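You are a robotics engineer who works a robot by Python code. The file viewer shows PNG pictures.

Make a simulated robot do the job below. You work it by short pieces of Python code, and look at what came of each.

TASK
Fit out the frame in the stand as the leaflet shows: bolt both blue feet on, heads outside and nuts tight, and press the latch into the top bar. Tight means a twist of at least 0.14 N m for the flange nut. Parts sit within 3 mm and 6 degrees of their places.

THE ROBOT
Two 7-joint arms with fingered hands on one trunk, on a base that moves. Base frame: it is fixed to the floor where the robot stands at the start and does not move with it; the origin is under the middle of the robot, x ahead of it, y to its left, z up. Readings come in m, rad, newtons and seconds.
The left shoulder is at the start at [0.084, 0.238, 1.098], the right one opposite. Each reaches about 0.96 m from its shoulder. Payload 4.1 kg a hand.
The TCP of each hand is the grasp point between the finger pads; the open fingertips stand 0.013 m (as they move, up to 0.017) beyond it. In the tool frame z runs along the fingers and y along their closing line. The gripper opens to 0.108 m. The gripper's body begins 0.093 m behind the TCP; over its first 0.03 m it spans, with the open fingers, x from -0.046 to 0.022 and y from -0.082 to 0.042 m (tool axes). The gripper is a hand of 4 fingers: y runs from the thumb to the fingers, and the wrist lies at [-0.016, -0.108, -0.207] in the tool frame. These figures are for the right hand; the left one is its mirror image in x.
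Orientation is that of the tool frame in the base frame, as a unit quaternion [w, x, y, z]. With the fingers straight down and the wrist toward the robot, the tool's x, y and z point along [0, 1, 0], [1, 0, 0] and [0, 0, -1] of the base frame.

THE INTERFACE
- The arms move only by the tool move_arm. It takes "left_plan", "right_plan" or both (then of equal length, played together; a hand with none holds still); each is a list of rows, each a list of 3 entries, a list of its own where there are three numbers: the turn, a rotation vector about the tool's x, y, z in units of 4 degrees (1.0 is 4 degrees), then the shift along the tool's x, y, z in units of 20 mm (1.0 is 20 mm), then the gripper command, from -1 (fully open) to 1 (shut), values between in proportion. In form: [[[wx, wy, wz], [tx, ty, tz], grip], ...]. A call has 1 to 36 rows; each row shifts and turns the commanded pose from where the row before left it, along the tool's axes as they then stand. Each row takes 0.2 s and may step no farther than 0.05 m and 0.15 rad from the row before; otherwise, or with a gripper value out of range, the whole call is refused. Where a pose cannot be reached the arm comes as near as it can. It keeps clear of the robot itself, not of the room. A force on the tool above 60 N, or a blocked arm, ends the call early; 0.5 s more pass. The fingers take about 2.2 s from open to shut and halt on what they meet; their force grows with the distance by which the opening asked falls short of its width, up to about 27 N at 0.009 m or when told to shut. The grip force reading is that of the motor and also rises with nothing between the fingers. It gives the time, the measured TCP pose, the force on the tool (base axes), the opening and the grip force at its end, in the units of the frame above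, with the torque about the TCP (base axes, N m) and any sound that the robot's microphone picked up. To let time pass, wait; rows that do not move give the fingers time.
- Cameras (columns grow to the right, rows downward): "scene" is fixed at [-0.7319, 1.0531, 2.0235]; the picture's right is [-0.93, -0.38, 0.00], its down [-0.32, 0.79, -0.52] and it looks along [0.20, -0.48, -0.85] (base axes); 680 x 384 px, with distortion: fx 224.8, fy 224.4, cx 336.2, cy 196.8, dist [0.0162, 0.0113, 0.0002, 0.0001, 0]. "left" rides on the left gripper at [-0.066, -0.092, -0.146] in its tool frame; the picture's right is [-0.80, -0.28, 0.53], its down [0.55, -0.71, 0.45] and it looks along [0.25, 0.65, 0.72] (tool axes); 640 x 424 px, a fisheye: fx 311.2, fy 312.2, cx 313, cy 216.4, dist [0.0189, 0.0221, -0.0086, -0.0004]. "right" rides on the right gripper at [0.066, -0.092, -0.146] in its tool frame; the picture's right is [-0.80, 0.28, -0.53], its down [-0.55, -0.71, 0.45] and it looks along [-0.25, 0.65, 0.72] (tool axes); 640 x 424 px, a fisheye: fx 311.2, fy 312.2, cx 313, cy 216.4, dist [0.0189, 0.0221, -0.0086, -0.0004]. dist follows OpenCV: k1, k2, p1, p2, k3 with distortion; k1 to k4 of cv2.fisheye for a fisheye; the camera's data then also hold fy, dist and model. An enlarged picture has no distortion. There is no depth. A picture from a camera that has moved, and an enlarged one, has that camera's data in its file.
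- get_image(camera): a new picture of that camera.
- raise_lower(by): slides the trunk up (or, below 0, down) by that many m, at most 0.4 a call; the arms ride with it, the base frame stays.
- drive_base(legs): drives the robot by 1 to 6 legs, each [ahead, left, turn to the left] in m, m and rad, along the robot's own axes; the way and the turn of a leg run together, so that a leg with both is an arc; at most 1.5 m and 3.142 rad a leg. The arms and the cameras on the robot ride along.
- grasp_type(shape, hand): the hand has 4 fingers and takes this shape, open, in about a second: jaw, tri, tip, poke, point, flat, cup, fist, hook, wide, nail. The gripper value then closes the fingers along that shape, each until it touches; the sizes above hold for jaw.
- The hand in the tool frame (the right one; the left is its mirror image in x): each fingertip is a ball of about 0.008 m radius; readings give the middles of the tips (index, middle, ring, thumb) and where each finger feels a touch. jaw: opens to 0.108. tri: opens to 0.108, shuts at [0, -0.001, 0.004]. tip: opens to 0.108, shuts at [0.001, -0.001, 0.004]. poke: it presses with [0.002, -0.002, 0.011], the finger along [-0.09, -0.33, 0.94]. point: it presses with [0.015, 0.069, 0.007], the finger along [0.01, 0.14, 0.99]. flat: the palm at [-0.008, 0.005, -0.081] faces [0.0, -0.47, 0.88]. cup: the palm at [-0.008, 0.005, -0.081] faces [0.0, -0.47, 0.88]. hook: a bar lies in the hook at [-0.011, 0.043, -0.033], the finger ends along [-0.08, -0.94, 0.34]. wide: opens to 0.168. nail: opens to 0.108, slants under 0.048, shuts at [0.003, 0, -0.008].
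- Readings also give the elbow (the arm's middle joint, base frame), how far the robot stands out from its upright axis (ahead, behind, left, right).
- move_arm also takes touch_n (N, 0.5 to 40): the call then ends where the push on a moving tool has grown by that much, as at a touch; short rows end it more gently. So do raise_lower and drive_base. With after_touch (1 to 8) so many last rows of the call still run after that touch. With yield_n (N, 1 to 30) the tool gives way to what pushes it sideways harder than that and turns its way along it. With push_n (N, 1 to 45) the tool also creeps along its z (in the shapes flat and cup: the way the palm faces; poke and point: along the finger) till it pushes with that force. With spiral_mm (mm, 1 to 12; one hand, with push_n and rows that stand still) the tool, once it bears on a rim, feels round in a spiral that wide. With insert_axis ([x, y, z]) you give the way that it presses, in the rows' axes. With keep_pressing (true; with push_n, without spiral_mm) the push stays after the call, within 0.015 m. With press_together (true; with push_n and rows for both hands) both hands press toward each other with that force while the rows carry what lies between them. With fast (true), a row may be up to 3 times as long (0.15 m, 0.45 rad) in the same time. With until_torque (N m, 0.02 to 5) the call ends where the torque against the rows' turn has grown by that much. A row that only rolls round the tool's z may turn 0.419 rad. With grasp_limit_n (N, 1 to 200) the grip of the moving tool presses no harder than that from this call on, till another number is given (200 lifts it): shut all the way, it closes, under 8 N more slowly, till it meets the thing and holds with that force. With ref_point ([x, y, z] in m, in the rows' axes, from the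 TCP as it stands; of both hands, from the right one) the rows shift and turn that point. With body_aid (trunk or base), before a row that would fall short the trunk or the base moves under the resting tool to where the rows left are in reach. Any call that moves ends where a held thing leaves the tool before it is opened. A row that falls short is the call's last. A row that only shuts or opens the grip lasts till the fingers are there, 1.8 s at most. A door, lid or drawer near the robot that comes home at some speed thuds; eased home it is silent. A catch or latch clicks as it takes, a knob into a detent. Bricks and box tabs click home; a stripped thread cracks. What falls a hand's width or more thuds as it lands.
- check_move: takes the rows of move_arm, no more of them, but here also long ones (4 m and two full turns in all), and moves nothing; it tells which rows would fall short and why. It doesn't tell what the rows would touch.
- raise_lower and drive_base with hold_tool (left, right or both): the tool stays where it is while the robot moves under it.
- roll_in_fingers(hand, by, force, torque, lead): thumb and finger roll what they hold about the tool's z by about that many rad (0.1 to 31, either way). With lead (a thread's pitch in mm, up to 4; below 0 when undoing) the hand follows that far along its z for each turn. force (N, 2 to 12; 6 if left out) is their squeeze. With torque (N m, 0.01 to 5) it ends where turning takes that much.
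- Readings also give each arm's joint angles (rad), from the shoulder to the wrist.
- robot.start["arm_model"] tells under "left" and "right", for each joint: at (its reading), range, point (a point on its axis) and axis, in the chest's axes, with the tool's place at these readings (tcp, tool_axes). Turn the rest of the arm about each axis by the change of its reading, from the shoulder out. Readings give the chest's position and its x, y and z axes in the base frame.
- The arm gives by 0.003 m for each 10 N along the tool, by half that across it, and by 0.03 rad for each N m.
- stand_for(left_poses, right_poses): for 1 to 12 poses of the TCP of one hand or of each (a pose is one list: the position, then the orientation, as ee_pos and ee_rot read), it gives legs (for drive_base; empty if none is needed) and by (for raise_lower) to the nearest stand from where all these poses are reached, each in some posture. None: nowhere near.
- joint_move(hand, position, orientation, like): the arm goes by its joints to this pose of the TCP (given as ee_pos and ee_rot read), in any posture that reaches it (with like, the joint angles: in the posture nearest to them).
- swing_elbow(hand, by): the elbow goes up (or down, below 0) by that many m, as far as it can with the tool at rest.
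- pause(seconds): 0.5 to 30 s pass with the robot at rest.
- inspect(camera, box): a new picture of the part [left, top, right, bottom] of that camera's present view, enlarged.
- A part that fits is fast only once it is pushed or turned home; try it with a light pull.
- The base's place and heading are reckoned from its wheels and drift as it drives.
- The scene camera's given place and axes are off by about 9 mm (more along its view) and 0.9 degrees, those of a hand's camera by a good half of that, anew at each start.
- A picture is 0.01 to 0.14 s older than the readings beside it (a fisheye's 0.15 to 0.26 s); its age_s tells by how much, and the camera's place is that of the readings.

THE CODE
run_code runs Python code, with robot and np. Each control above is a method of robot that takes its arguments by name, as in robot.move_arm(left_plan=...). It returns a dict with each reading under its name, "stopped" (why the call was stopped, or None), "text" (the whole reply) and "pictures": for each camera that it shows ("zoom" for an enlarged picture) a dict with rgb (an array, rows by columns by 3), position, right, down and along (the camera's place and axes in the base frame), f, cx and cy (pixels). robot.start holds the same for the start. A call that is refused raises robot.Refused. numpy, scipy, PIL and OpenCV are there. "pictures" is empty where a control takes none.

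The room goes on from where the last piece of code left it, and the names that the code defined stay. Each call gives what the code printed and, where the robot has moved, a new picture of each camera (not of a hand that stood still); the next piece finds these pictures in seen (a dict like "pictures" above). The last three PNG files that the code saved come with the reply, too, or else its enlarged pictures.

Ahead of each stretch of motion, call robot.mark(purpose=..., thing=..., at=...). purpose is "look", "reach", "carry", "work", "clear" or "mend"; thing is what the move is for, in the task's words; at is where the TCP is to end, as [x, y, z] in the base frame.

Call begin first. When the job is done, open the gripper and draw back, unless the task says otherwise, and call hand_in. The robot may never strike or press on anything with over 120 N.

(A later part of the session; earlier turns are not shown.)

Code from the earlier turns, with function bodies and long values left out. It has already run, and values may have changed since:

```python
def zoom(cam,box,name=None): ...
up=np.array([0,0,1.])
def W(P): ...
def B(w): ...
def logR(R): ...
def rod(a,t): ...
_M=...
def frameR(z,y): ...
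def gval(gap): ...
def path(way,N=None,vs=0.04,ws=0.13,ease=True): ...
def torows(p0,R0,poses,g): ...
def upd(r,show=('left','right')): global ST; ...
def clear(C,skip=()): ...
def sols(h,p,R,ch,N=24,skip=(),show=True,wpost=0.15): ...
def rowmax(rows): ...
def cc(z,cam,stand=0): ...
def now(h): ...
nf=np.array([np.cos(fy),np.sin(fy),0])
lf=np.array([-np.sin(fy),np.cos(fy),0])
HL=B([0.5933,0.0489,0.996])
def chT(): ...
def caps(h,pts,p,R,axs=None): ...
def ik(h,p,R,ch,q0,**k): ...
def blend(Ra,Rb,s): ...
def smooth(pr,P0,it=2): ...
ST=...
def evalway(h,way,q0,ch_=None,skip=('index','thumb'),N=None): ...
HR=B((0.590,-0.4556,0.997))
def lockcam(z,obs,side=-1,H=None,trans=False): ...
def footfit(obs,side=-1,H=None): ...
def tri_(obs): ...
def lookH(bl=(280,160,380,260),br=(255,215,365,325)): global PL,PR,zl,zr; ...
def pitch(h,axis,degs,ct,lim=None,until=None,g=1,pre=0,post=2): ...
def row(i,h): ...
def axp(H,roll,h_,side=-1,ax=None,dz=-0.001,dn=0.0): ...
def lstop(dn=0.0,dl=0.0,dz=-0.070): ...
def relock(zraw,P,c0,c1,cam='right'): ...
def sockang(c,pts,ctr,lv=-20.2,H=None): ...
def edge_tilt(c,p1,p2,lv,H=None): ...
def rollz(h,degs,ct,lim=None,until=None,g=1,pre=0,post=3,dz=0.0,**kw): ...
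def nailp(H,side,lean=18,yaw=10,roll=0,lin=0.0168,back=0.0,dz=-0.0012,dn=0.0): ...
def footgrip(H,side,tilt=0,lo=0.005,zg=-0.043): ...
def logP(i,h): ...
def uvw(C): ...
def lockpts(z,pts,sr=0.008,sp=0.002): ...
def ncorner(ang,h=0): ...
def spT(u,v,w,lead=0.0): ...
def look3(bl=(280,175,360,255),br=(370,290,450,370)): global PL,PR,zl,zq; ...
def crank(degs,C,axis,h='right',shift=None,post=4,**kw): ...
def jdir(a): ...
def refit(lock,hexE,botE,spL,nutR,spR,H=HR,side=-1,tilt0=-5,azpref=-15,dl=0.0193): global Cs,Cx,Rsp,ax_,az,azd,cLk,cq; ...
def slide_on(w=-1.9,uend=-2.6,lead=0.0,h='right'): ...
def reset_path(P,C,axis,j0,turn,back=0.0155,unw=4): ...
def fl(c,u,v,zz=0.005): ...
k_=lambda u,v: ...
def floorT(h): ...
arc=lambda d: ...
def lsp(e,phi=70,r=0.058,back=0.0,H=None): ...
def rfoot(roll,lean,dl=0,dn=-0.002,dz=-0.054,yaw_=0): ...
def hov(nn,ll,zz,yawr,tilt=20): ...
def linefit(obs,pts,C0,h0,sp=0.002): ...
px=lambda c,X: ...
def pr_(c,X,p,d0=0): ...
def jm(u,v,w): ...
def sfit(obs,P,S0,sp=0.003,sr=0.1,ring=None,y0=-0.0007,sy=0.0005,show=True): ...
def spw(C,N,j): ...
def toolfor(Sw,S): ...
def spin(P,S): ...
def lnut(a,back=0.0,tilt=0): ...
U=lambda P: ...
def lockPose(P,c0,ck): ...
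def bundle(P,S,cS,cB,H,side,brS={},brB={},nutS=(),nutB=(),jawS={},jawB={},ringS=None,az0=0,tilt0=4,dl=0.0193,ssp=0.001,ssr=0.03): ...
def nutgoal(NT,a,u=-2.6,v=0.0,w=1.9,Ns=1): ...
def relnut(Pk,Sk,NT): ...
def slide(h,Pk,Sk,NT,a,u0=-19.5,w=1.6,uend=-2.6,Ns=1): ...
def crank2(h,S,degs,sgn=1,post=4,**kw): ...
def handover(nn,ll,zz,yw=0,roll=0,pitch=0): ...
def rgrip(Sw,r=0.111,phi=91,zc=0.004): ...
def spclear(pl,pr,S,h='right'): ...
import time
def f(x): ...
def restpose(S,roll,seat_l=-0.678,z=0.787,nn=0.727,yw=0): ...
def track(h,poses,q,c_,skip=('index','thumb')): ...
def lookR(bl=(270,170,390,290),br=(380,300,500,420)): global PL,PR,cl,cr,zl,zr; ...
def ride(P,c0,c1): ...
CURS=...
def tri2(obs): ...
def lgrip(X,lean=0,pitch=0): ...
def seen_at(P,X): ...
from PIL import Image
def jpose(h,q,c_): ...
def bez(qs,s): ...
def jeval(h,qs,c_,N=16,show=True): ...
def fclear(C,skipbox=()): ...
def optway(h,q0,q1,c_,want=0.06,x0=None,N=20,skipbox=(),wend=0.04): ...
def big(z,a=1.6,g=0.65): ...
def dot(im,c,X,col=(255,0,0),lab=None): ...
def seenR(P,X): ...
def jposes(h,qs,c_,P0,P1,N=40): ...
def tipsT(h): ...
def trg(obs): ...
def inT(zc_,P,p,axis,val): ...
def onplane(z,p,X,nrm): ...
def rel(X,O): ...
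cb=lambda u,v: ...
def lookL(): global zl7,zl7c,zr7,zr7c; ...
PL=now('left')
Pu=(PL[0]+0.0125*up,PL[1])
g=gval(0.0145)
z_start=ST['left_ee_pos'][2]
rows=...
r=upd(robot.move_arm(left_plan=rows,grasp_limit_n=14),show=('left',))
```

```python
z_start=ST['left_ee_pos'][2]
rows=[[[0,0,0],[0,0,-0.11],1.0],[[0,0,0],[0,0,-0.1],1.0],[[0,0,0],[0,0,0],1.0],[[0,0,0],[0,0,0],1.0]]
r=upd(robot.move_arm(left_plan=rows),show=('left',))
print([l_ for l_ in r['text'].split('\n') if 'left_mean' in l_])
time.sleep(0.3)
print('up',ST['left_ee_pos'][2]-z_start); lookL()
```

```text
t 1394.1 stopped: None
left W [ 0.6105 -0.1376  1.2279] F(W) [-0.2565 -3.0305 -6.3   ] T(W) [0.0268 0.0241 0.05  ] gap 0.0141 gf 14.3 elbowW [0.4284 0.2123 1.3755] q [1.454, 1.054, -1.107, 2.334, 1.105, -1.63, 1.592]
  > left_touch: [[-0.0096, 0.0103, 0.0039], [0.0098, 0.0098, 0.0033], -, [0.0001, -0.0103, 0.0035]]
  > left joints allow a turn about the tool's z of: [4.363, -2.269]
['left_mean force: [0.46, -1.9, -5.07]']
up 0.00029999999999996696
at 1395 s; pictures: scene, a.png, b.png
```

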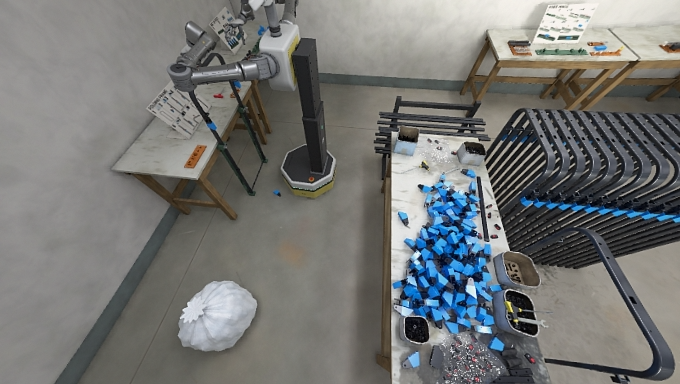

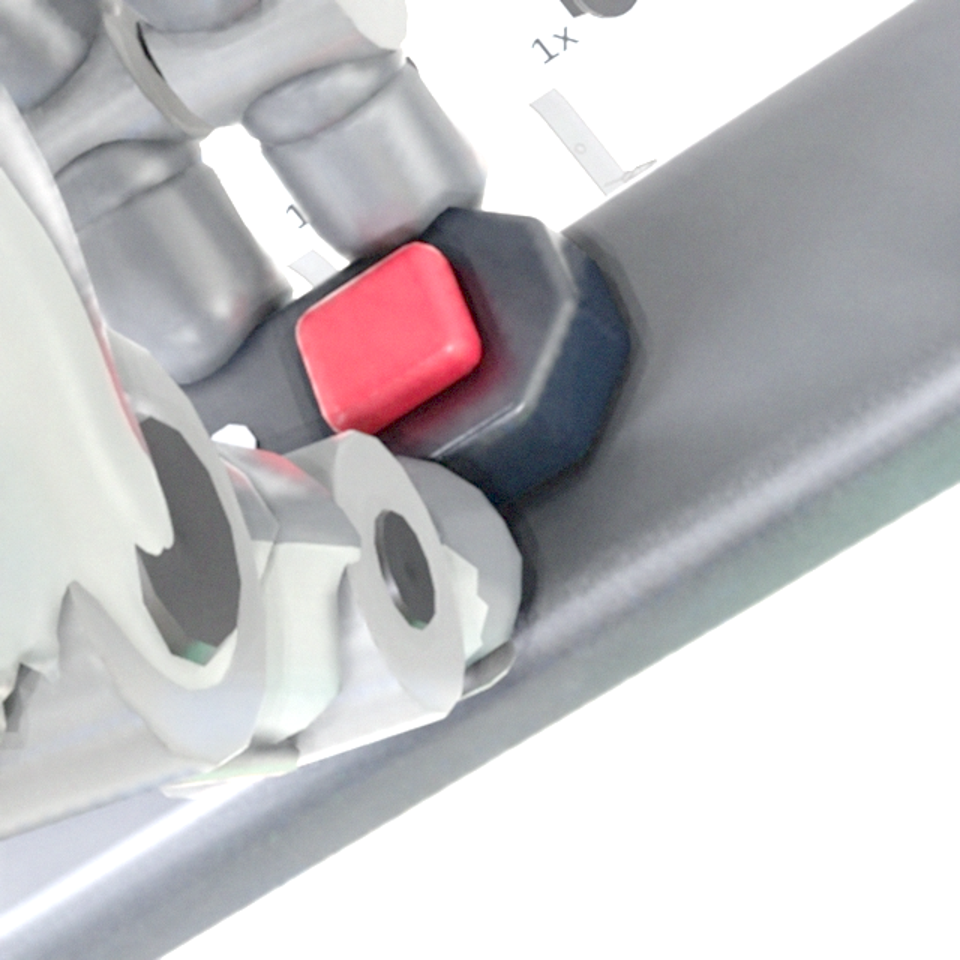

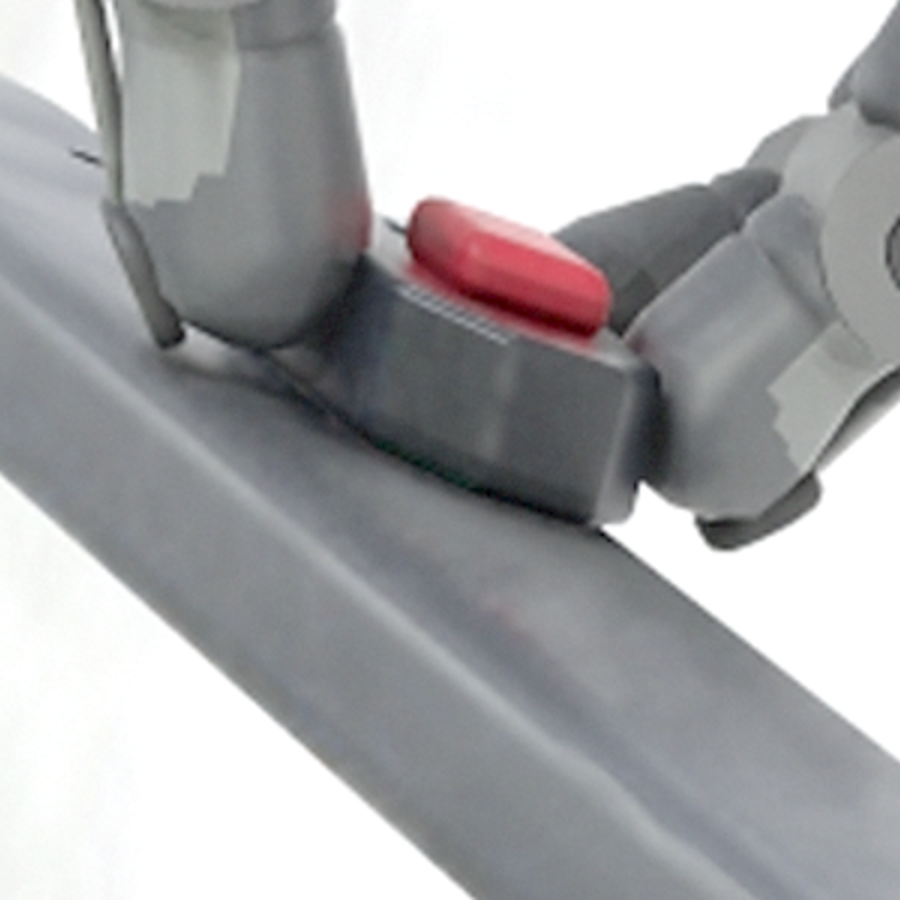

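```python
PL=now('left'); ch=chT(); qL=np.array(ST['left_joint angles'])
Pend=(B([0.55,0.20,1.27]),rod(up,np.radians(-10))@rod(lf,np.radians(-10))@frameR(-up,nf))
cps=[PL[0]+0.02*up,PL[0]+0.10*up,B([0.61,0.0,1.36]),Pend[0]]
way=[PL]+[(bez(cps,s),blend(PL[1],Pend[1],s)) for s in np.linspace(0,1,30)]
ps=evalway('left',way,qL,ch,skip=('index','thumb'))
rows=[[[0,0,0],[0,0,0.08],gval(0.026)]]+torows(PL[0]-0.0016*up,PL[1],ps,[gval(0.03),gval(0.04)]+[-1]*(len(ps)-2))
print(rowmax(rows)); txt=robot.check_move(left_plan=rows)['text']; print(txt)
if txt.startswith('every row'):
    robot.mark(purpose='clear',thing='latch',at=Pend[0].tolist())
    r=upd(robot.move_arm(left_plan=rows),show=('left',))
    time.sleep(0.3)
    zr8=zoom('right',[205,60,245,100]); Image.fromarray(big(zr8,1.8,0.6)).save('/tmp/a.png')
    zfl=zoom('right',[132,130,182,185]); Image.fromarray(big(zfl)).save('/tmp/b.png')
```

```text
left 14 err 0.000 margin 0.11 [ 1.15  1.81 -0.73  2.4   1.41 -1.14  1.  ] clear (np.float64(0.059), 'fist', 'top') 0 qend [ 0.95  2.24 -0.96  2.33  1.64 -0.55  0.52] elbow [0.08 0.31 1.5 ]
(np.float64(0.029588839955154295), np.float64(0.03336480810027774))
every row is in reach
left fingertips at the last pose, as now bent (base frame): [[0.466, 0.335, 1.269], [0.464, 0.354, 1.269], [0.43, 0.369, 1.339], [0.435, 0.342, 1.264]]
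t 1402.8 stopped: None
left W [0.5199 0.2223 1.2709] F(W) [ 0.3914  0.7258 -0.2   ] T(W) [-0.0072  0.0122  0.03  ] gap 0.1041 gf 0.1 elbowW [0.0424 0.3228 1.478 ] q [1.133, 2.218, -1.094, 2.344, 1.62, -0.616, 0.515]
  > left joints allow a turn about the tool's z of: [3.491, -2.269]
at 1403 s; pictures: scene, left, a.png, b.png
```

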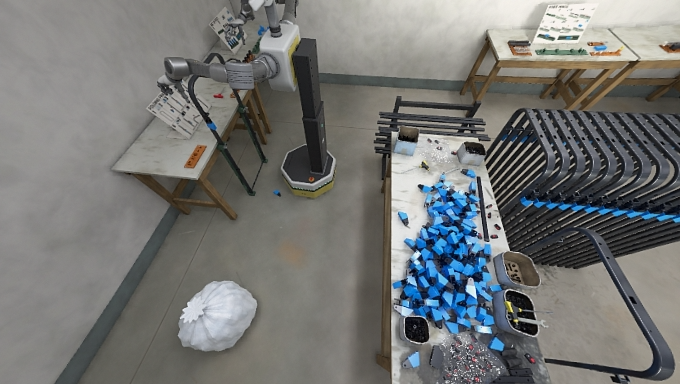

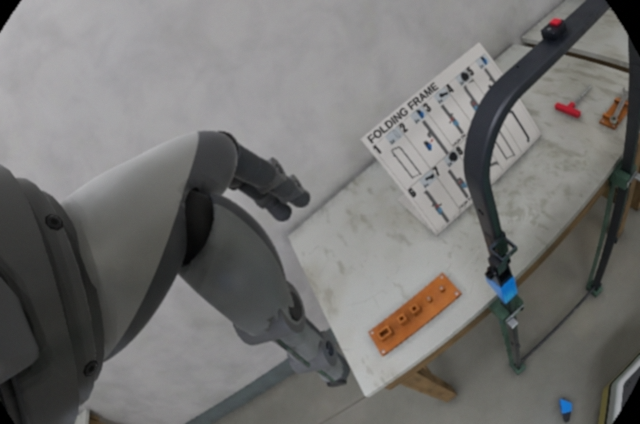

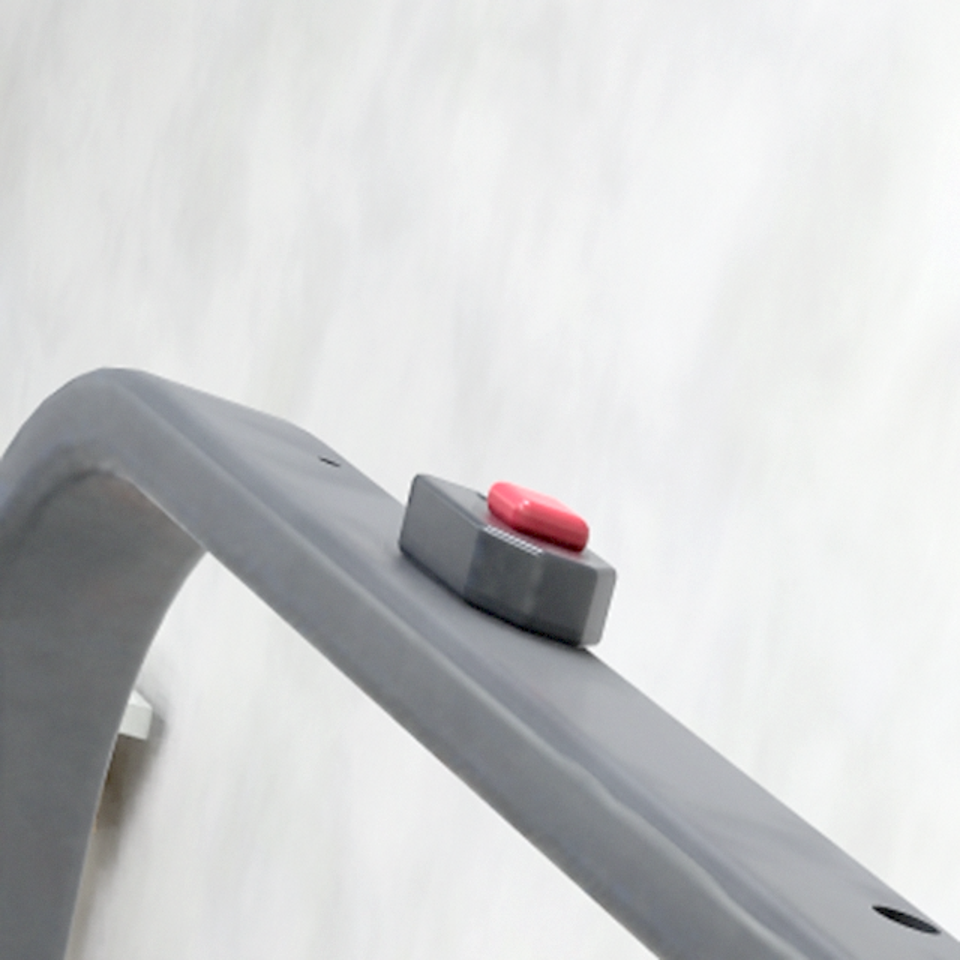

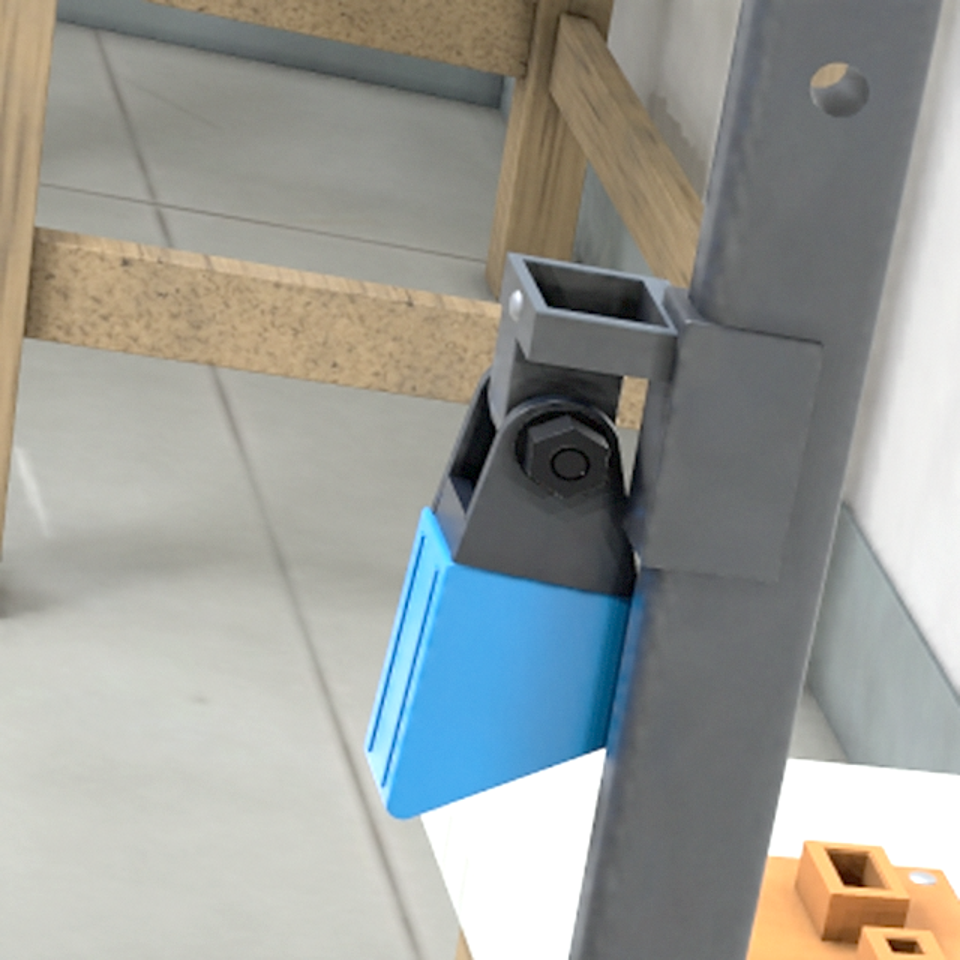

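```python
zfl2=zoom('left',[470,235,540,305]); Image.fromarray(big(zfl2,1.8,0.6)).save('/tmp/a.png')
zfr2=zoom('right',[185,270,280,365]); Image.fromarray(big(zfr2,1.8,0.6)).save('/tmp/b.png')
zsp=zoom('right',[260,360,324,424]); Image.fromarray(big(zsp,1.3,0.8)).save('/tmp/c.png')
z1=cc(zfl,'right',CURS)
z1=lockcam(z1,{'b':(535,312),'bb':(527,360),'a':(510,253),'stfi':(692,321),'sbfi':(649,568),'db':(668,381)},side=1,H=HL)
_=footfit([(z1,'ti',(452,561),1),(z1,'to',(424,507),1),(z1,'bi',(389,820),1.5),(z1,'bo',(363,757),1.5),(z1,'ne',(570,464),1.5)],side=1,H=HL)
```

```text
res [0.36 0.44 0.29 0.9  0.98 0.84] rot [-0.05  0.11  0.02] shift [ 0.6  1.3 -0.8]
res [0.2 0.2 0.2 0.2 0.1] shift [-0.2 -0.4 -1.2] tilt(+ to leg) -4.4 swing -1.3 yaw 1.1 head end [-0.6 19.6 -1.6]
at 1403 s; pictures: a.png, b.png, c.png
```

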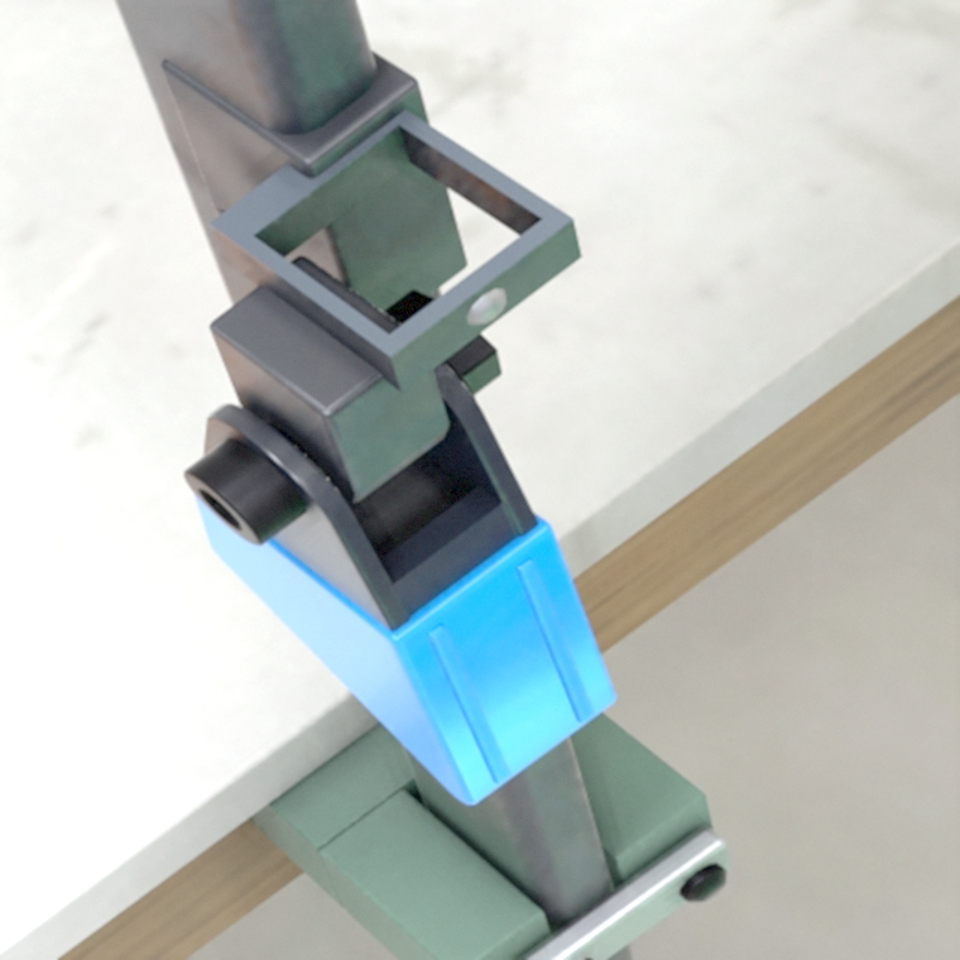

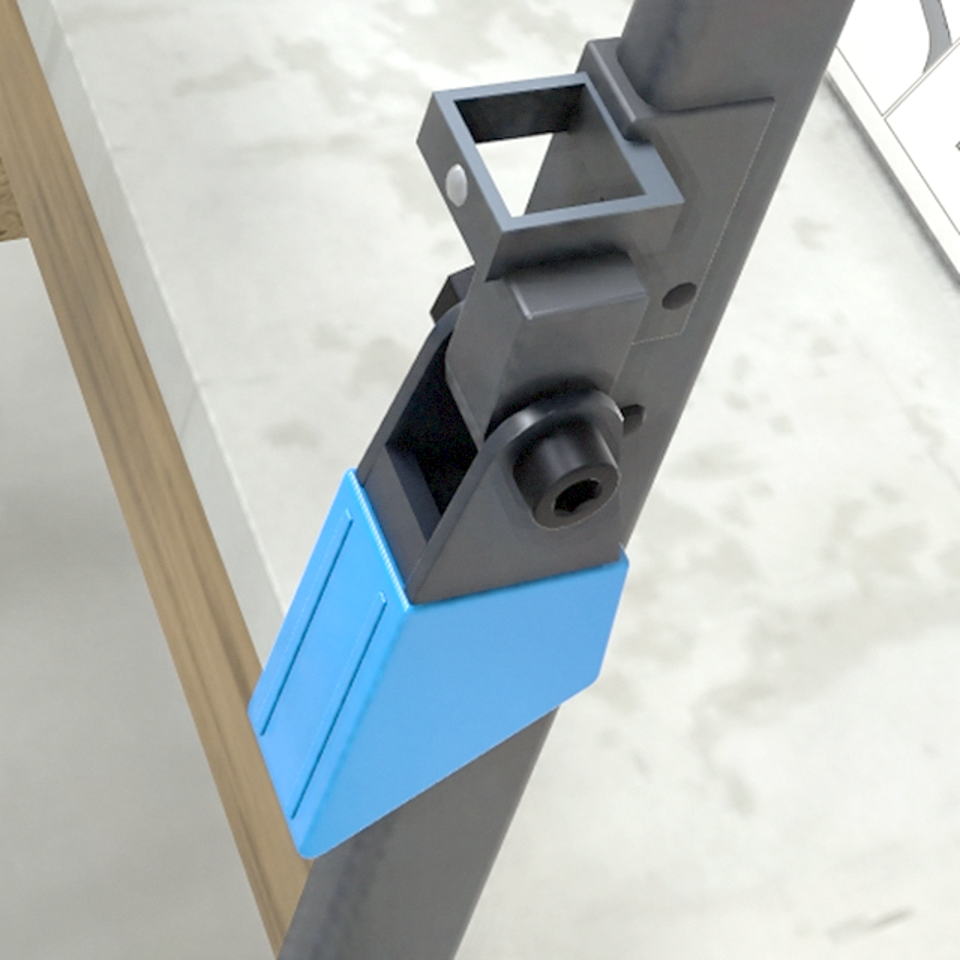

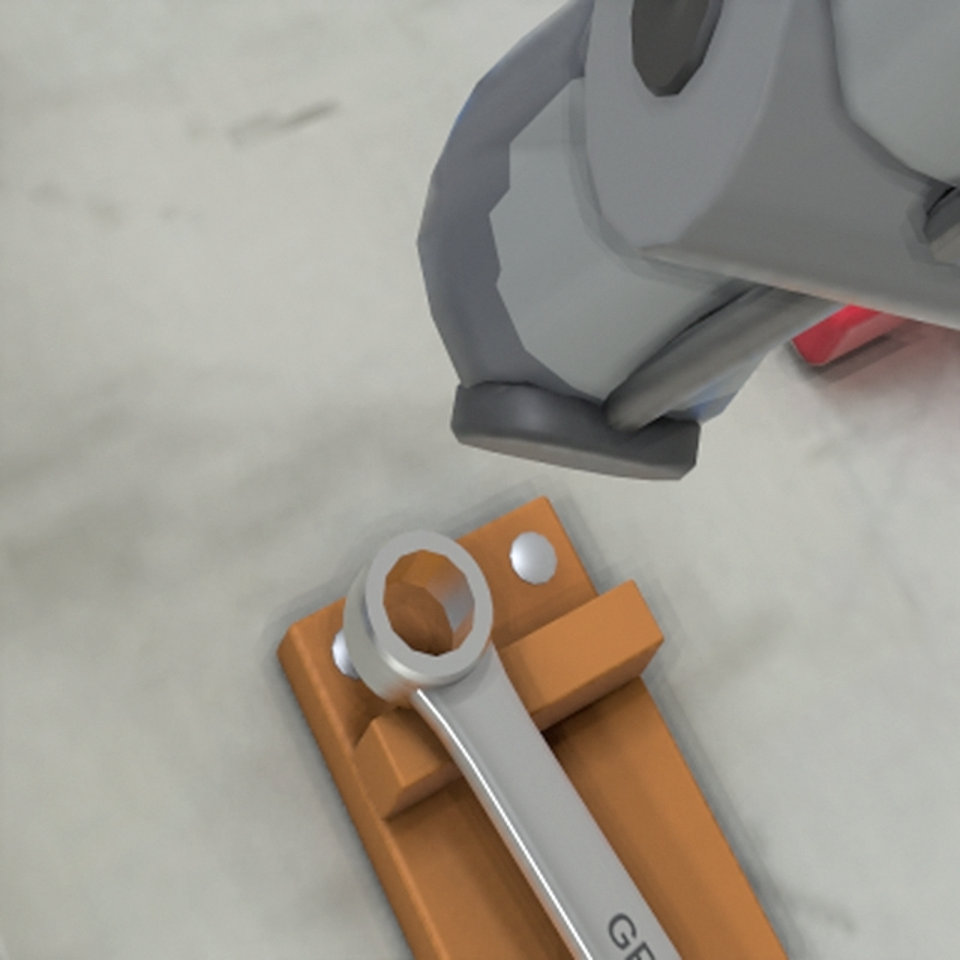

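```python
z3_=cc(zfl2,'left',CURS)
z3_=lockcam(z3_,{'a':(389,356),'b':(573,220),'c':(216,220),'ab':(399,388),'bb':(581,254),'kf':(329,414),'kb':(212,326),'stb':(164,62),'stfo':(309,169),'stfi':(417,83)},side=1,H=HL)
o1=[(z1,'ti',(452,561),1),(z1,'to',(424,507),1),(z1,'bi',(389,820),1.5),(z1,'bo',(363,757),1.5),(z1,'ne',(570,464),1.5)]
o3=[(z3_,'to',(393,632),1),(z3_,'ti',(548,520),1),(z3_,'bo',(468,808),1.5),(z3_,'bi',(620,698),1.5),(z3_,'he',(222,508),1.5)]
_=footfit(o3,side=1,H=HL); _=footfit(o1+o3,side=1,H=HL)
z4=cc(zfr2,'right',CURS)
z4=lockcam(z4,{'b':(433,92),'bb':(415,142),'a':(501,231),'ab':(482,281),'c':(684,202),'stb':(774,98),'stfi':(588,41),'sh':(679,296),'kf':(527,318),'kb':(646,292)},side=-1,H=HR)
_=footfit([(z4,'ti',(350,467),1),(z4,'to',(412,607),1),(z4,'bi',(246,712),1.5),(z4,'bo',(304,861),1.5),(z4,'he',(578,496),1.5)],side=-1,H=HR)
# the long top edge of the blue part and the ribs give the tilt without the model's corner points
def dirn(z,p,q,X,nrm):
    a=onplane(z,p,X,nrm); b=onplane(z,q,X,nrm); v=b-a; return np.round([v@nf*1000,v@lf*1000,v@up*1000],1)
v=dirn(z1,(456,563),(630,599),HL-0.013*lf,lf); print('left top edge',v,np.degrees(np.arctan2(v[2],v[0])))
v=dirn(z1,(439,569),(383,787),HL-0.007*lf,lf); print('left rib',v,np.degrees(np.arctan2(v[0],-v[2])))
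v=dirn(z1,(738,10),(570,950),HL-0.026*lf,lf); print('left leg',v,np.degrees(np.arctan2(v[0],-v[2])))
v=dirn(z4,(416,605),(626,558),HR-0.013*lf,lf); print('right top edge',v,np.degrees(np.arctan2(v[2],v[0])))
v=dirn(z4,(385,600),(295,818),HR-0.007*lf,lf); print('right rib',v,np.degrees(np.arctan2(v[0],-v[2])))
```

```text
res [0.18 0.33 0.91 0.24 0.09 0.48 0.25 0.49 0.79 0.32] rot [-0.06  0.03  0.05] shift [-0.3  0.7  2.2]
res [0.2 0.1 0.5 0.3 0.2] shift [-0.3  0.5 -0.1] tilt(+ to leg) -4.6 swing -0.0 yaw -0.2 head end [-0.2 20.5 -0.1]
res [0.4 0.4 0.5 0.2 0.2 0.4 0.1 0.9 0.1 0.2] shift [ 0.3  0.4 -1.8] tilt(+ to leg) -4.5 swing -0.6 yaw 0.2 head end [ 0.2 20.4 -2. ]
res [0.15 0.54 0.5  0.53 0.18 0.38 0.24 0.3  0.26 0.53] rot [0.15 0.12 0.21] shift [ 2.5 -0.4 -1. ]
res [0.1 0.1 0.3 0.3 0.1] shift [-0.2 -0.8 -0.6] tilt(+ to leg) -3.1 swing 0.1 yaw 1.2 head end [  0.2 -20.8  -0.6]
left top edge [31.2  0.  -3.2] -5.856013585428958
left rib [ -3.9   0.  -48.4] -4.6068552730737915
left leg [  -0.    -0.  -197.8] -0.0
right top edge [33.9 -0.  -2.1] -3.54476645559488
right rib [ -2.   -0.  -49.5] -2.3137224978242164
at 1403 s; pictures: none, as the robot has not moved
```

```python
PL=now('left'); ch=chT(); qL=np.array(ST['left_joint angles']); print(W(PL[0]),qL)
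tl=np.radians(-4.5)
Xf=HL+1e-3*((-13.8*np.cos(tl)+70*np.sin(tl))*nf+(-70*np.cos(tl)-13.8*np.sin(tl)-1)*up); print('face point',W(Xf))
for dn in (25,35,45):
  for yw in (0,-20,-35):
    R=rod(up,np.radians(yw))@rod(lf,np.radians(-(90-dn)))@frameR(-up,nf)
    P=(Xf-0.035*nf+0.003*up,R)
    q,e,pts=ik('left',*P,ch,qL,it=80,wpost=0.05); q,e,pts=ik('left',*P,ch,q,it=10); rng=_M['left']['rng']
    print(dn,yw,q.round(2),round(e,3),'m %.2f'%np.minimum(q-rng[:,0],rng[:,1]-q).min(),W(pts[3]).round(2),clear(caps('left',pts,*P),('index','thumb')))
```

```text
[0.5496 0.2004 1.2699] [ 1.133  2.218 -1.094  2.344  1.62  -0.616  0.515]
face point [0.5741 0.049  0.9263]
25 0 [ 0.35  1.15 -1.54  1.82 -1.37 -1.54  2.44] 0.0 m 0.47 [0.24 0.31 1.14] (np.float64(0.045), 'fist', 'footL')
25 -20 [ 2.47  2.54 -2.54  2.17 -2.55 -1.42  2.31] 1.095 m 0.03 [0.04 0.33 1.25] (np.float64(0.039), 'fist', 'footL')
25 -35 [ 1.09  1.12 -2.54  1.98  1.57  1.75 -0.5 ] 0.001 m 0.03 [0.39 0.26 1.25] (np.float64(0.032), 'fist', 'footL')
35 0 [ 0.4   1.23 -1.59  1.95 -1.22 -1.44  2.38] 0.0 m 0.56 [0.25 0.32 1.17] (np.float64(0.038), 'fist', 'footL')
35 -20 [ 2.34  2.54 -2.54  2.33 -2.32 -1.12  2.28] 1.002 m 0.03 [0.02 0.33 1.27] (np.float64(0.031), 'fist', 'footL')
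35 -35 [ 2.69  2.54 -2.54  2.48 -0.93  0.14  0.78] 0.998 m 0.03 [0.08 0.33 1.24] (np.float64(0.025), 'fist', 'footL')
45 0 [ 0.43  1.3  -1.58  2.07 -1.06 -1.32  2.31] 0.0 m 0.44 [0.25 0.33 1.19] (np.float64(0.029), 'fist', 'footL')
45 -20 [ 0.9   1.38 -2.13  1.93 -1.33 -1.2   2.72] 0.0 m 0.29 [0.31 0.32 1.28] (np.float64(0.022), 'fist', 'footL')
45 -35 [ 2.63  2.54 -2.54  2.48 -1.25  0.11  1.3 ] 0.887 m 0.03 [0.07 0.33 1.24] (np.float64(0.016), 'fist', 'footL')
at 1403 s; pictures: none, as the robot has not moved
```

```python
res=[]
for dz in (0,-0.19):
 c2=(ch[0]+dz*up,ch[1])
 for dn in (25,40,55):
  for yw in (0,-25,-50,-70):
   for ro in (-30,0,30,60):
    R=rod(up,np.radians(yw))@rod(lf,np.radians(-(90-dn)))@frameR(-up,nf)@rod(np.array([0,0,1.]),np.radians(ro))
    P=(Xf-0.03*nf+0.003*up,R); q=qL.copy()
    for s in np.linspace(0,1,12)[1:]:
        q,e,pts=ik('left',PL[0]+dz*up+(P[0]-PL[0]-dz*up)*s,blend(PL[1],R,s),c2,q,it=10,wpost=0.05)
    q,e,pts=ik('left',*P,c2,q,it=10); m=np.minimum(q-rng[:,0],rng[:,1]-q).min(); c=clear(caps('left',pts,*P),('index','thumb'))
    if e<0.002 and m>0.15 and c[0]>0.022: res.append((round(float(np.degrees(np.linalg.norm(logR(PL[1].T@R))))),dz,dn,yw,ro,q.round(2),round(m,2),W(pts[3]).round(2),c))
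res.sort(key=lambda t:t[0])
for t in res[:25]: print(t)
```

```text
(41, 0, 40, 0, 0, array([ 0.42,  1.26, -1.58,  2.01, -1.13, -1.37,  2.35]), np.float64(0.51), array([0.25, 0.32, 1.18]), (np.float64(0.028), 'fist', 'footL'))
(45, 0, 40, 0, 30, array([ 0.6 ,  1.39, -1.74,  1.96, -1.33, -1.11,  2.19]), np.float64(0.55), array([0.27, 0.33, 1.24]), (np.float64(0.023), 'fist', 'footL'))
(47, 0, 55, 0, -30, array([ 0.29,  1.16, -1.31,  2.22, -0.63, -1.52,  2.3 ]), np.float64(0.29), array([0.23, 0.31, 1.14]), (np.float64(0.026), 'fist', 'footL'))
(56, 0, 25, 0, 0, array([ 0.46,  1.15, -1.68,  1.82, -1.31, -1.61,  2.46]), np.float64(0.4), array([0.27, 0.3 , 1.15]), (np.float64(0.041), 'fist', 'footL'))
(56, 0, 40, 0, -30, array([ 0.31,  1.12, -1.43,  2.07, -0.92, -1.6 ,  2.53]), np.float64(0.41), array([0.24, 0.3 , 1.13]), (np.float64(0.038), 'fist', 'footL'))
(56, -0.19, 25, 0, 0, array([ 0.75,  1.5 , -1.79,  2.34, -1.17, -1.59,  2.29]), np.float64(0.17), array([0.27, 0.34, 1.1 ]), (np.float64(0.041), 'fist', 'footL'))
(59, 0, 25, 0, 30, array([ 0.6 ,  1.27, -1.83,  1.81, -1.48, -1.4 ,  2.2 ]), np.float64(0.61), array([0.29, 0.32, 1.2 ]), (np.float64(0.037), 'fist', 'footL'))
(59, -0.19, 25, 0, 30, array([ 0.99,  1.67, -1.99,  2.29, -1.36, -1.24,  2.12]), np.float64(0.23), array([0.24, 0.34, 1.17]), (np.float64(0.037), 'fist', 'footL'))
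(64, 0, 40, 0, 60, array([ 0.89,  1.47, -1.97,  1.95, -1.52, -0.81,  2.05]), np.float64(0.57), array([0.29, 0.33, 1.3 ]), (np.float64(0.024), 'fist', 'footL'))
(64, -0.19, 40, 0, 60, array([ 1.66,  1.9 , -2.33,  2.26, -1.51, -0.41,  2.17]), np.float64(0.24), array([0.18, 0.34, 1.23]), (np.float64(0.024), 'fist', 'footL'))
(67, 0, 25, 0, -30, array([ 0.35,  1.04, -1.54,  1.88, -1.11, -1.76,  2.73]), np.float64(0.25), array([0.25, 0.28, 1.11]), (np.float64(0.047), 'fist', 'footL'))
(74, 0, 25, 0, 60, array([ 0.79,  1.38, -1.96,  1.85, -1.6 , -1.11,  1.93]), np.float64(0.61), array([0.3 , 0.32, 1.26]), (np.float64(0.037), 'fist', 'footL'))
(74, -0.19, 25, 0, 60, array([ 1.38,  1.8 , -2.23,  2.25, -1.55, -0.82,  1.98]), np.float64(0.27), array([0.21, 0.34, 1.22]), (np.float64(0.037), 'fist', 'footL'))
(83, 0, 40, -25, 60, array([ 1.22,  1.46, -2.35,  2.1 ,  1.23,  0.81, -0.99]), np.float64(0.22), array([0.32, 0.32, 1.34]), (np.float64(0.024), 'fist', 'footL'))
(83, -0.19, 40, -25, 60, array([ 1.49,  1.91, -2.21,  2.34,  0.76,  0.47, -0.36]), np.float64(0.17), array([0.17, 0.34, 1.23]), (np.float64(0.024), 'fist', 'footL'))
(90, -0.19, 25, -25, 60, array([ 1.47,  1.85, -2.34,  2.33,  0.98,  0.76, -0.81]), np.float64(0.18), array([0.19, 0.34, 1.22]), (np.float64(0.037), 'fist', 'footL'))
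(108, 0, 25, -50, 60, array([ 0.83,  1.36, -1.94,  1.61,  0.5 ,  1.21, -0.59]), np.float64(0.62), array([0.31, 0.32, 1.26]), (np.float64(0.03), 'fist', 'footL'))
at 1403 s; pictures: none, as the robot has not moved
```

```python
Rn=rod(up,np.radians(-0.4))@rod(lf,np.radians(-60))@frameR(-up,nf)
# foremost point of the shut fingers
tipc=np.array([0,0.008,0.004]); off=Rn@tipc+0.008*nf; print(W(off))
Pc=(Xf-off,Rn); Pn=(Pc[0]-0.016*nf,Rn); print(W(Pc[0]))
S_=sols('left',*Pn,ch,N=40,skip=('index','thumb'))
best=[]
for s_0 in S_[:5]:
    Q=optway('left',qL,s_0[0],ch,want=0.07,wend=0.035); o=jeval('left',Q,ch,N=24,show=False)
    Lp=sum(np.linalg.norm(a[0]-b[0]) for a,b in zip(o[:-1],o[1:])); Lr=sum(np.linalg.norm(logR(a[1].T@b[1])) for a,b in zip(o[:-1],o[1:]))
    mm=min(np.minimum(t[3]-rng[:,0],rng[:,1]-t[3]).min() for t in o)
    print(s_0[0].round(2),'len %.2f rot %.2f margin %.2f'%(Lp,Lr,mm),min(t[2] for t in o[:-2])); best.append((Lp+0.2*Lr,Q))
best.sort(key=lambda t:t[0]); Q=best[0][1]; o=jeval('left',Q,ch,N=12)
```

```text
[ 0.0155 -0.0002  0.0049]
[0.5586 0.0492 0.9214]
    [-0.11  1.03 -0.86  1.84 -1.54 -1.05  2.36] m 0.64 elbow [0.13 0.3  1.09] (np.float64(0.038), 'fist', 'footL')
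    [-0.45  0.03 -0.02  1.98 -0.29  0.15  0.35] m 0.44 elbow [-0.02 -0.01  0.95] (np.float64(0.038), 'fist', 'footL')
    [-0.47  0.09 -0.07  2.1   0.33  0.04 -0.25] m 0.41 elbow [-0.02  0.01  0.95] (np.float64(0.038), 'fist', 'footL')
    [-0.43 -0.05  0.08  1.9  -0.72  0.27  0.74] m 0.36 elbow [-0.01 -0.03  0.94] (np.float64(0.038), 'fist', 'footL')
[-0.11  1.03 -0.86  1.84 -1.54 -1.05  2.36] len 0.50 rot 0.99 margin 0.17 (np.float64(0.055), 'index', 'footL')
[-0.45  0.03 -0.02  1.98 -0.29  0.15  0.35] len 0.48 rot 1.22 margin 0.17 (np.float64(0.059), 'index', 'footL')
[-0.47  0.09 -0.07  2.1   0.33  0.04 -0.25] len 0.47 rot 1.36 margin 0.17 (np.float64(0.059), 'index', 'footL')
[-0.43 -0.05  0.08  1.9  -0.72  0.27  0.74] len 0.49 rot 1.15 margin 0.17 (np.float64(0.059), 'index', 'footL')
[-0.47  0.09 -0.03  2.17  0.72 -0.03 -0.63] len 0.47 rot 1.34 margin 0.17 (np.float64(0.059), 'index', 'footL')
0.00 [0.545 0.2   1.274] [ 0.17 -0.04 -0.98] [ 0.97 -0.18  0.18] elb [0.07 0.32 1.48] (np.float64(0.188), 'index', 'cL')
0.09 [0.591 0.203 1.249] [ 0.17 -0.04 -0.99] [ 0.98 -0.14  0.17] elb [0.12 0.33 1.48] (np.float64(0.175), 'index', 'cL')
0.18 [0.621 0.203 1.209] [ 0.17 -0.02 -0.99] [ 0.98 -0.11  0.17] elb [0.16 0.33 1.45] (np.float64(0.165), 'index', 'legL')
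0.27 [0.633 0.201 1.162] [ 0.19  0.   -0.98] [ 0.98 -0.08  0.19] elb [0.18 0.34 1.42] (np.float64(0.151), 'index', 'legL')
0.36 [0.629 0.193 1.116] [ 0.24  0.03 -0.97] [ 0.97 -0.07  0.24] elb [0.18 0.35 1.39] (np.float64(0.133), 'palm', 'legL')
0.45 [0.611 0.181 1.078] [ 0.31  0.03 -0.95] [ 0.95 -0.08  0.31] elb [0.17 0.36 1.36] (np.float64(0.118), 'palm', 'legL')
0.55 [0.585 0.165 1.048] [ 0.4   0.03 -0.91] [ 0.91 -0.08  0.4 ] elb [0.15 0.36 1.32] (np.float64(0.103), 'thumb', 'headL')
0.64 [0.555 0.149 1.027] [ 0.51  0.01 -0.86] [ 0.86 -0.09  0.51] elb [0.12 0.36 1.29] (np.float64(0.083), 'index', 'headL')
0.73 [0.529 0.135 1.009] [ 0.61 -0.01 -0.79] [ 0.79 -0.08  0.61] elb [0.1  0.36 1.26] (np.float64(0.073), 'index', 'footL')
0.82 [0.513 0.12  0.987] [ 0.71 -0.02 -0.7 ] [ 0.7  -0.06  0.71] elb [0.08 0.35 1.21] (np.float64(0.068), 'index', 'footL')
0.91 [0.514 0.097 0.958] [ 0.8  -0.02 -0.6 ] [ 0.6  -0.03  0.8 ] elb [0.08 0.33 1.16] (np.float64(0.056), 'index', 'footL')
1.00 [0.543 0.049 0.921] [ 0.87 -0.01 -0.5 ] [ 0.5  -0.01  0.87] elb [0.13 0.3  1.09] (np.float64(0.023), 'index', 'footL')
at 1403 s; pictures: none, as the robot has not moved
```

```python
Pn2=(Pc[0]-0.03*nf+0.004*lf,Rn); qn,e,pts=ik('left',*Pn2,ch,Q[-1]); Q2=optway('left',qL,qn,ch,want=0.075,wend=0.05)
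Pa=(Pc[0]-0.011*nf,Rn)
way=jposes('left',Q2,ch,PL,Pn2)+[Pa]
ps=smooth(path(way,vs=0.034,ws=0.12),PL,1); ps=ps[:-1]+[((ps[-2][0]+2*Pa[0])/3,Rn),Pa]
for p,R in ps: print(W(p).round(3),end=' ')
rows=torows(*PL,ps,gval(0.002)); print(rowmax(rows)); txt=robot.check_move(left_plan=rows)['text']; print(txt)
track('left',[PL]+ps,qL,ch)
```

```text
[0.568 0.201 1.261] [0.592 0.202 1.245] [0.613 0.203 1.221] [0.628 0.202 1.191] [0.634 0.2   1.159] [0.633 0.195 1.127] [0.624 0.188 1.097] [0.608 0.179 1.07 ] [0.587 0.167 1.047] [0.563 0.155 1.029] [0.537 0.141 1.013] [0.515 0.128 0.998] [0.501 0.113 0.979] [0.501 0.095 0.958] [0.513 0.074 0.938] [0.53  0.057 0.925] [0.542 0.052 0.923] [0.548 0.049 0.921] (np.float64(0.11729068560157506), np.float64(0.03306397434134776))
every row is in reach
left fingertips at the last pose, as now bent (base frame): [[0.526, 0.198, 0.972], [0.522, 0.216, 0.973], [0.43, 0.21, 0.944], [0.461, 0.199, 0.866]]
   left margin 0.18 err 0.0 [ 0.94  2.23 -0.95  2.33  1.64 -0.55  0.52] (np.float64(0.033), 'fist', 'footL')
at 1403 s; pictures: scene
```

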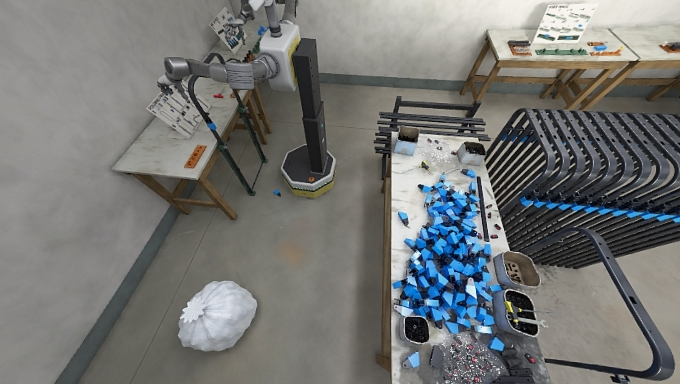

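```python
robot.mark(purpose='reach',thing='left blue foot',at=Pa[0].tolist())
r=upd(robot.move_arm(left_plan=rows),show=('left',))
time.sleep(0.3)
PL=now('left'); print(W(PL[0]),W(PL[1][:,2]),W(PL[1][:,1]))
def lookF(name='/tmp/a.png'):
    z=zoom('right',[132,130,182,185]); Image.fromarray(big(z)).save(name); return z
zF=lookF()
```

```text
t 1406.9 stopped: None
left W [0.5236 0.0704 0.9215] F(W) [-0.0247 -0.0969 -1.1   ] T(W) [-0.0123 -0.0485 -0.01  ] gap 0.0397 gf 0.0 elbowW [0.1854 0.3233 1.1386] q [0.241, 1.161, -1.372, 1.848, -1.36, -1.375, 2.407]
  > left_touch: [[-0.0095, 0.0681, 0.009], -, -, -]
  > left joints allow a turn about the tool's z of: [1.92, -3.142]
[0.5492 0.0495 0.9211] [ 0.8667 -0.0113 -0.4986] [ 0.4986 -0.0056  0.8668]
at 1408 s; pictures: scene, left, a.png
```

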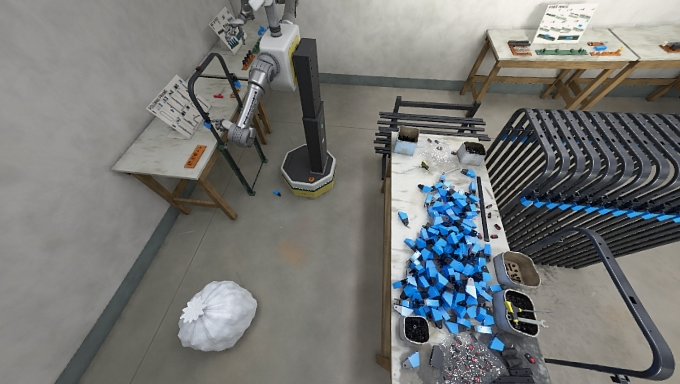

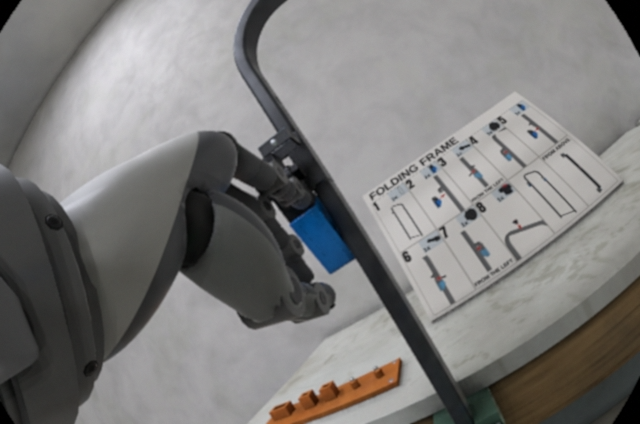

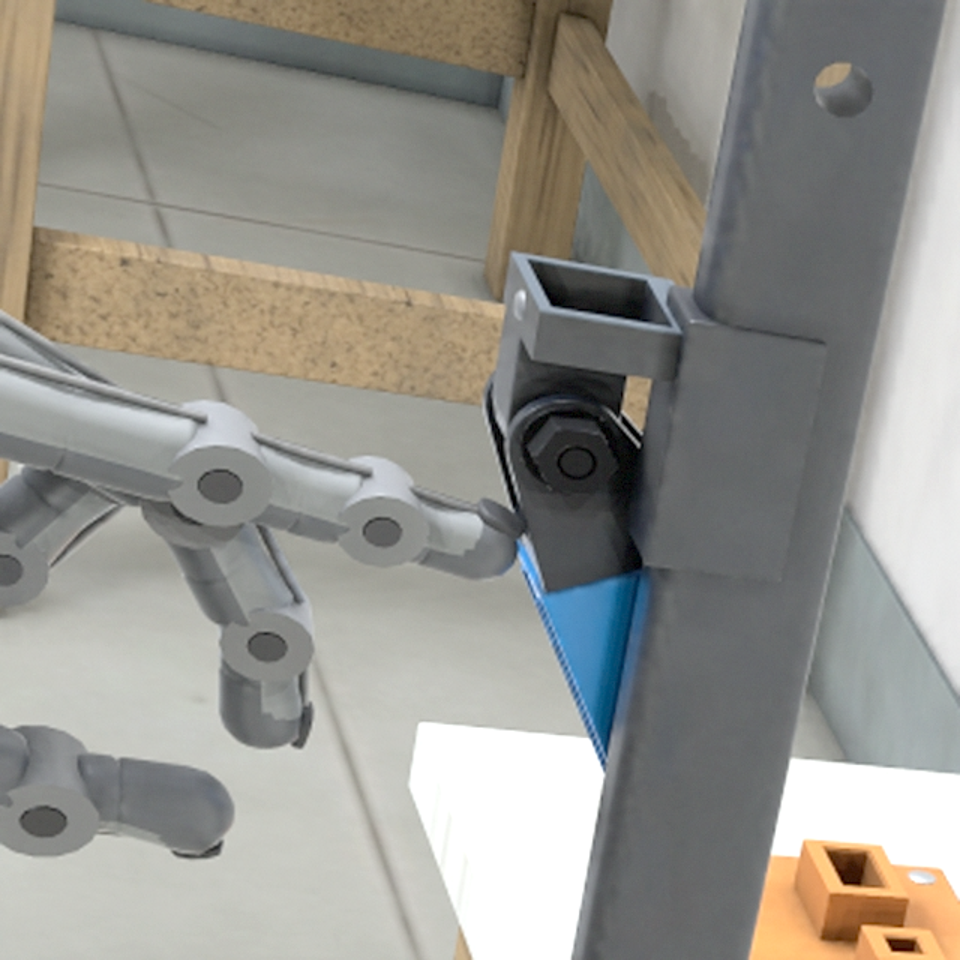

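```python
PL=now('left')
ds=np.cumsum([0.001,0.002,0.002,0.001]+[0.0006]*14+[0.002,0.004,0.004])
pl=[(PL[0]-d_*nf,PL[1]) for d_ in ds]
robot.mark(purpose='mend',thing='left blue foot',at=pl[-1][0].tolist())
r=upd(robot.move_arm(left_plan=torows(*PL,pl,-1.0)),show=('left',))
time.sleep(0.5)
PL=now('left'); print(W(PL[0]),ST['left_fingertips'])
zF=lookF()
```

```text
t 1415.3 stopped: None
left W [0.5003 0.0706 0.9227] F(W) [ 0.1425 -0.6555 -0.1   ] T(W) [-0.0243 -0.0144 -0.01  ] gap 0.1039 gf 0.1 elbowW [0.1764 0.326  1.1358] q [0.199, 1.175, -1.377, 1.883, -1.391, -1.407, 2.395]
  > left joints allow a turn about the tool's z of: [1.92, -3.142]
[0.5266 0.0502 0.9222] [[-0.0095, 0.0619, 0.0043], [0.0089, 0.0614, 0.0044], [0.0276, -0.0076, -0.0594], [0.0072, -0.0612, 0.0027]]
at 1415 s; pictures: scene, left, a.png
```

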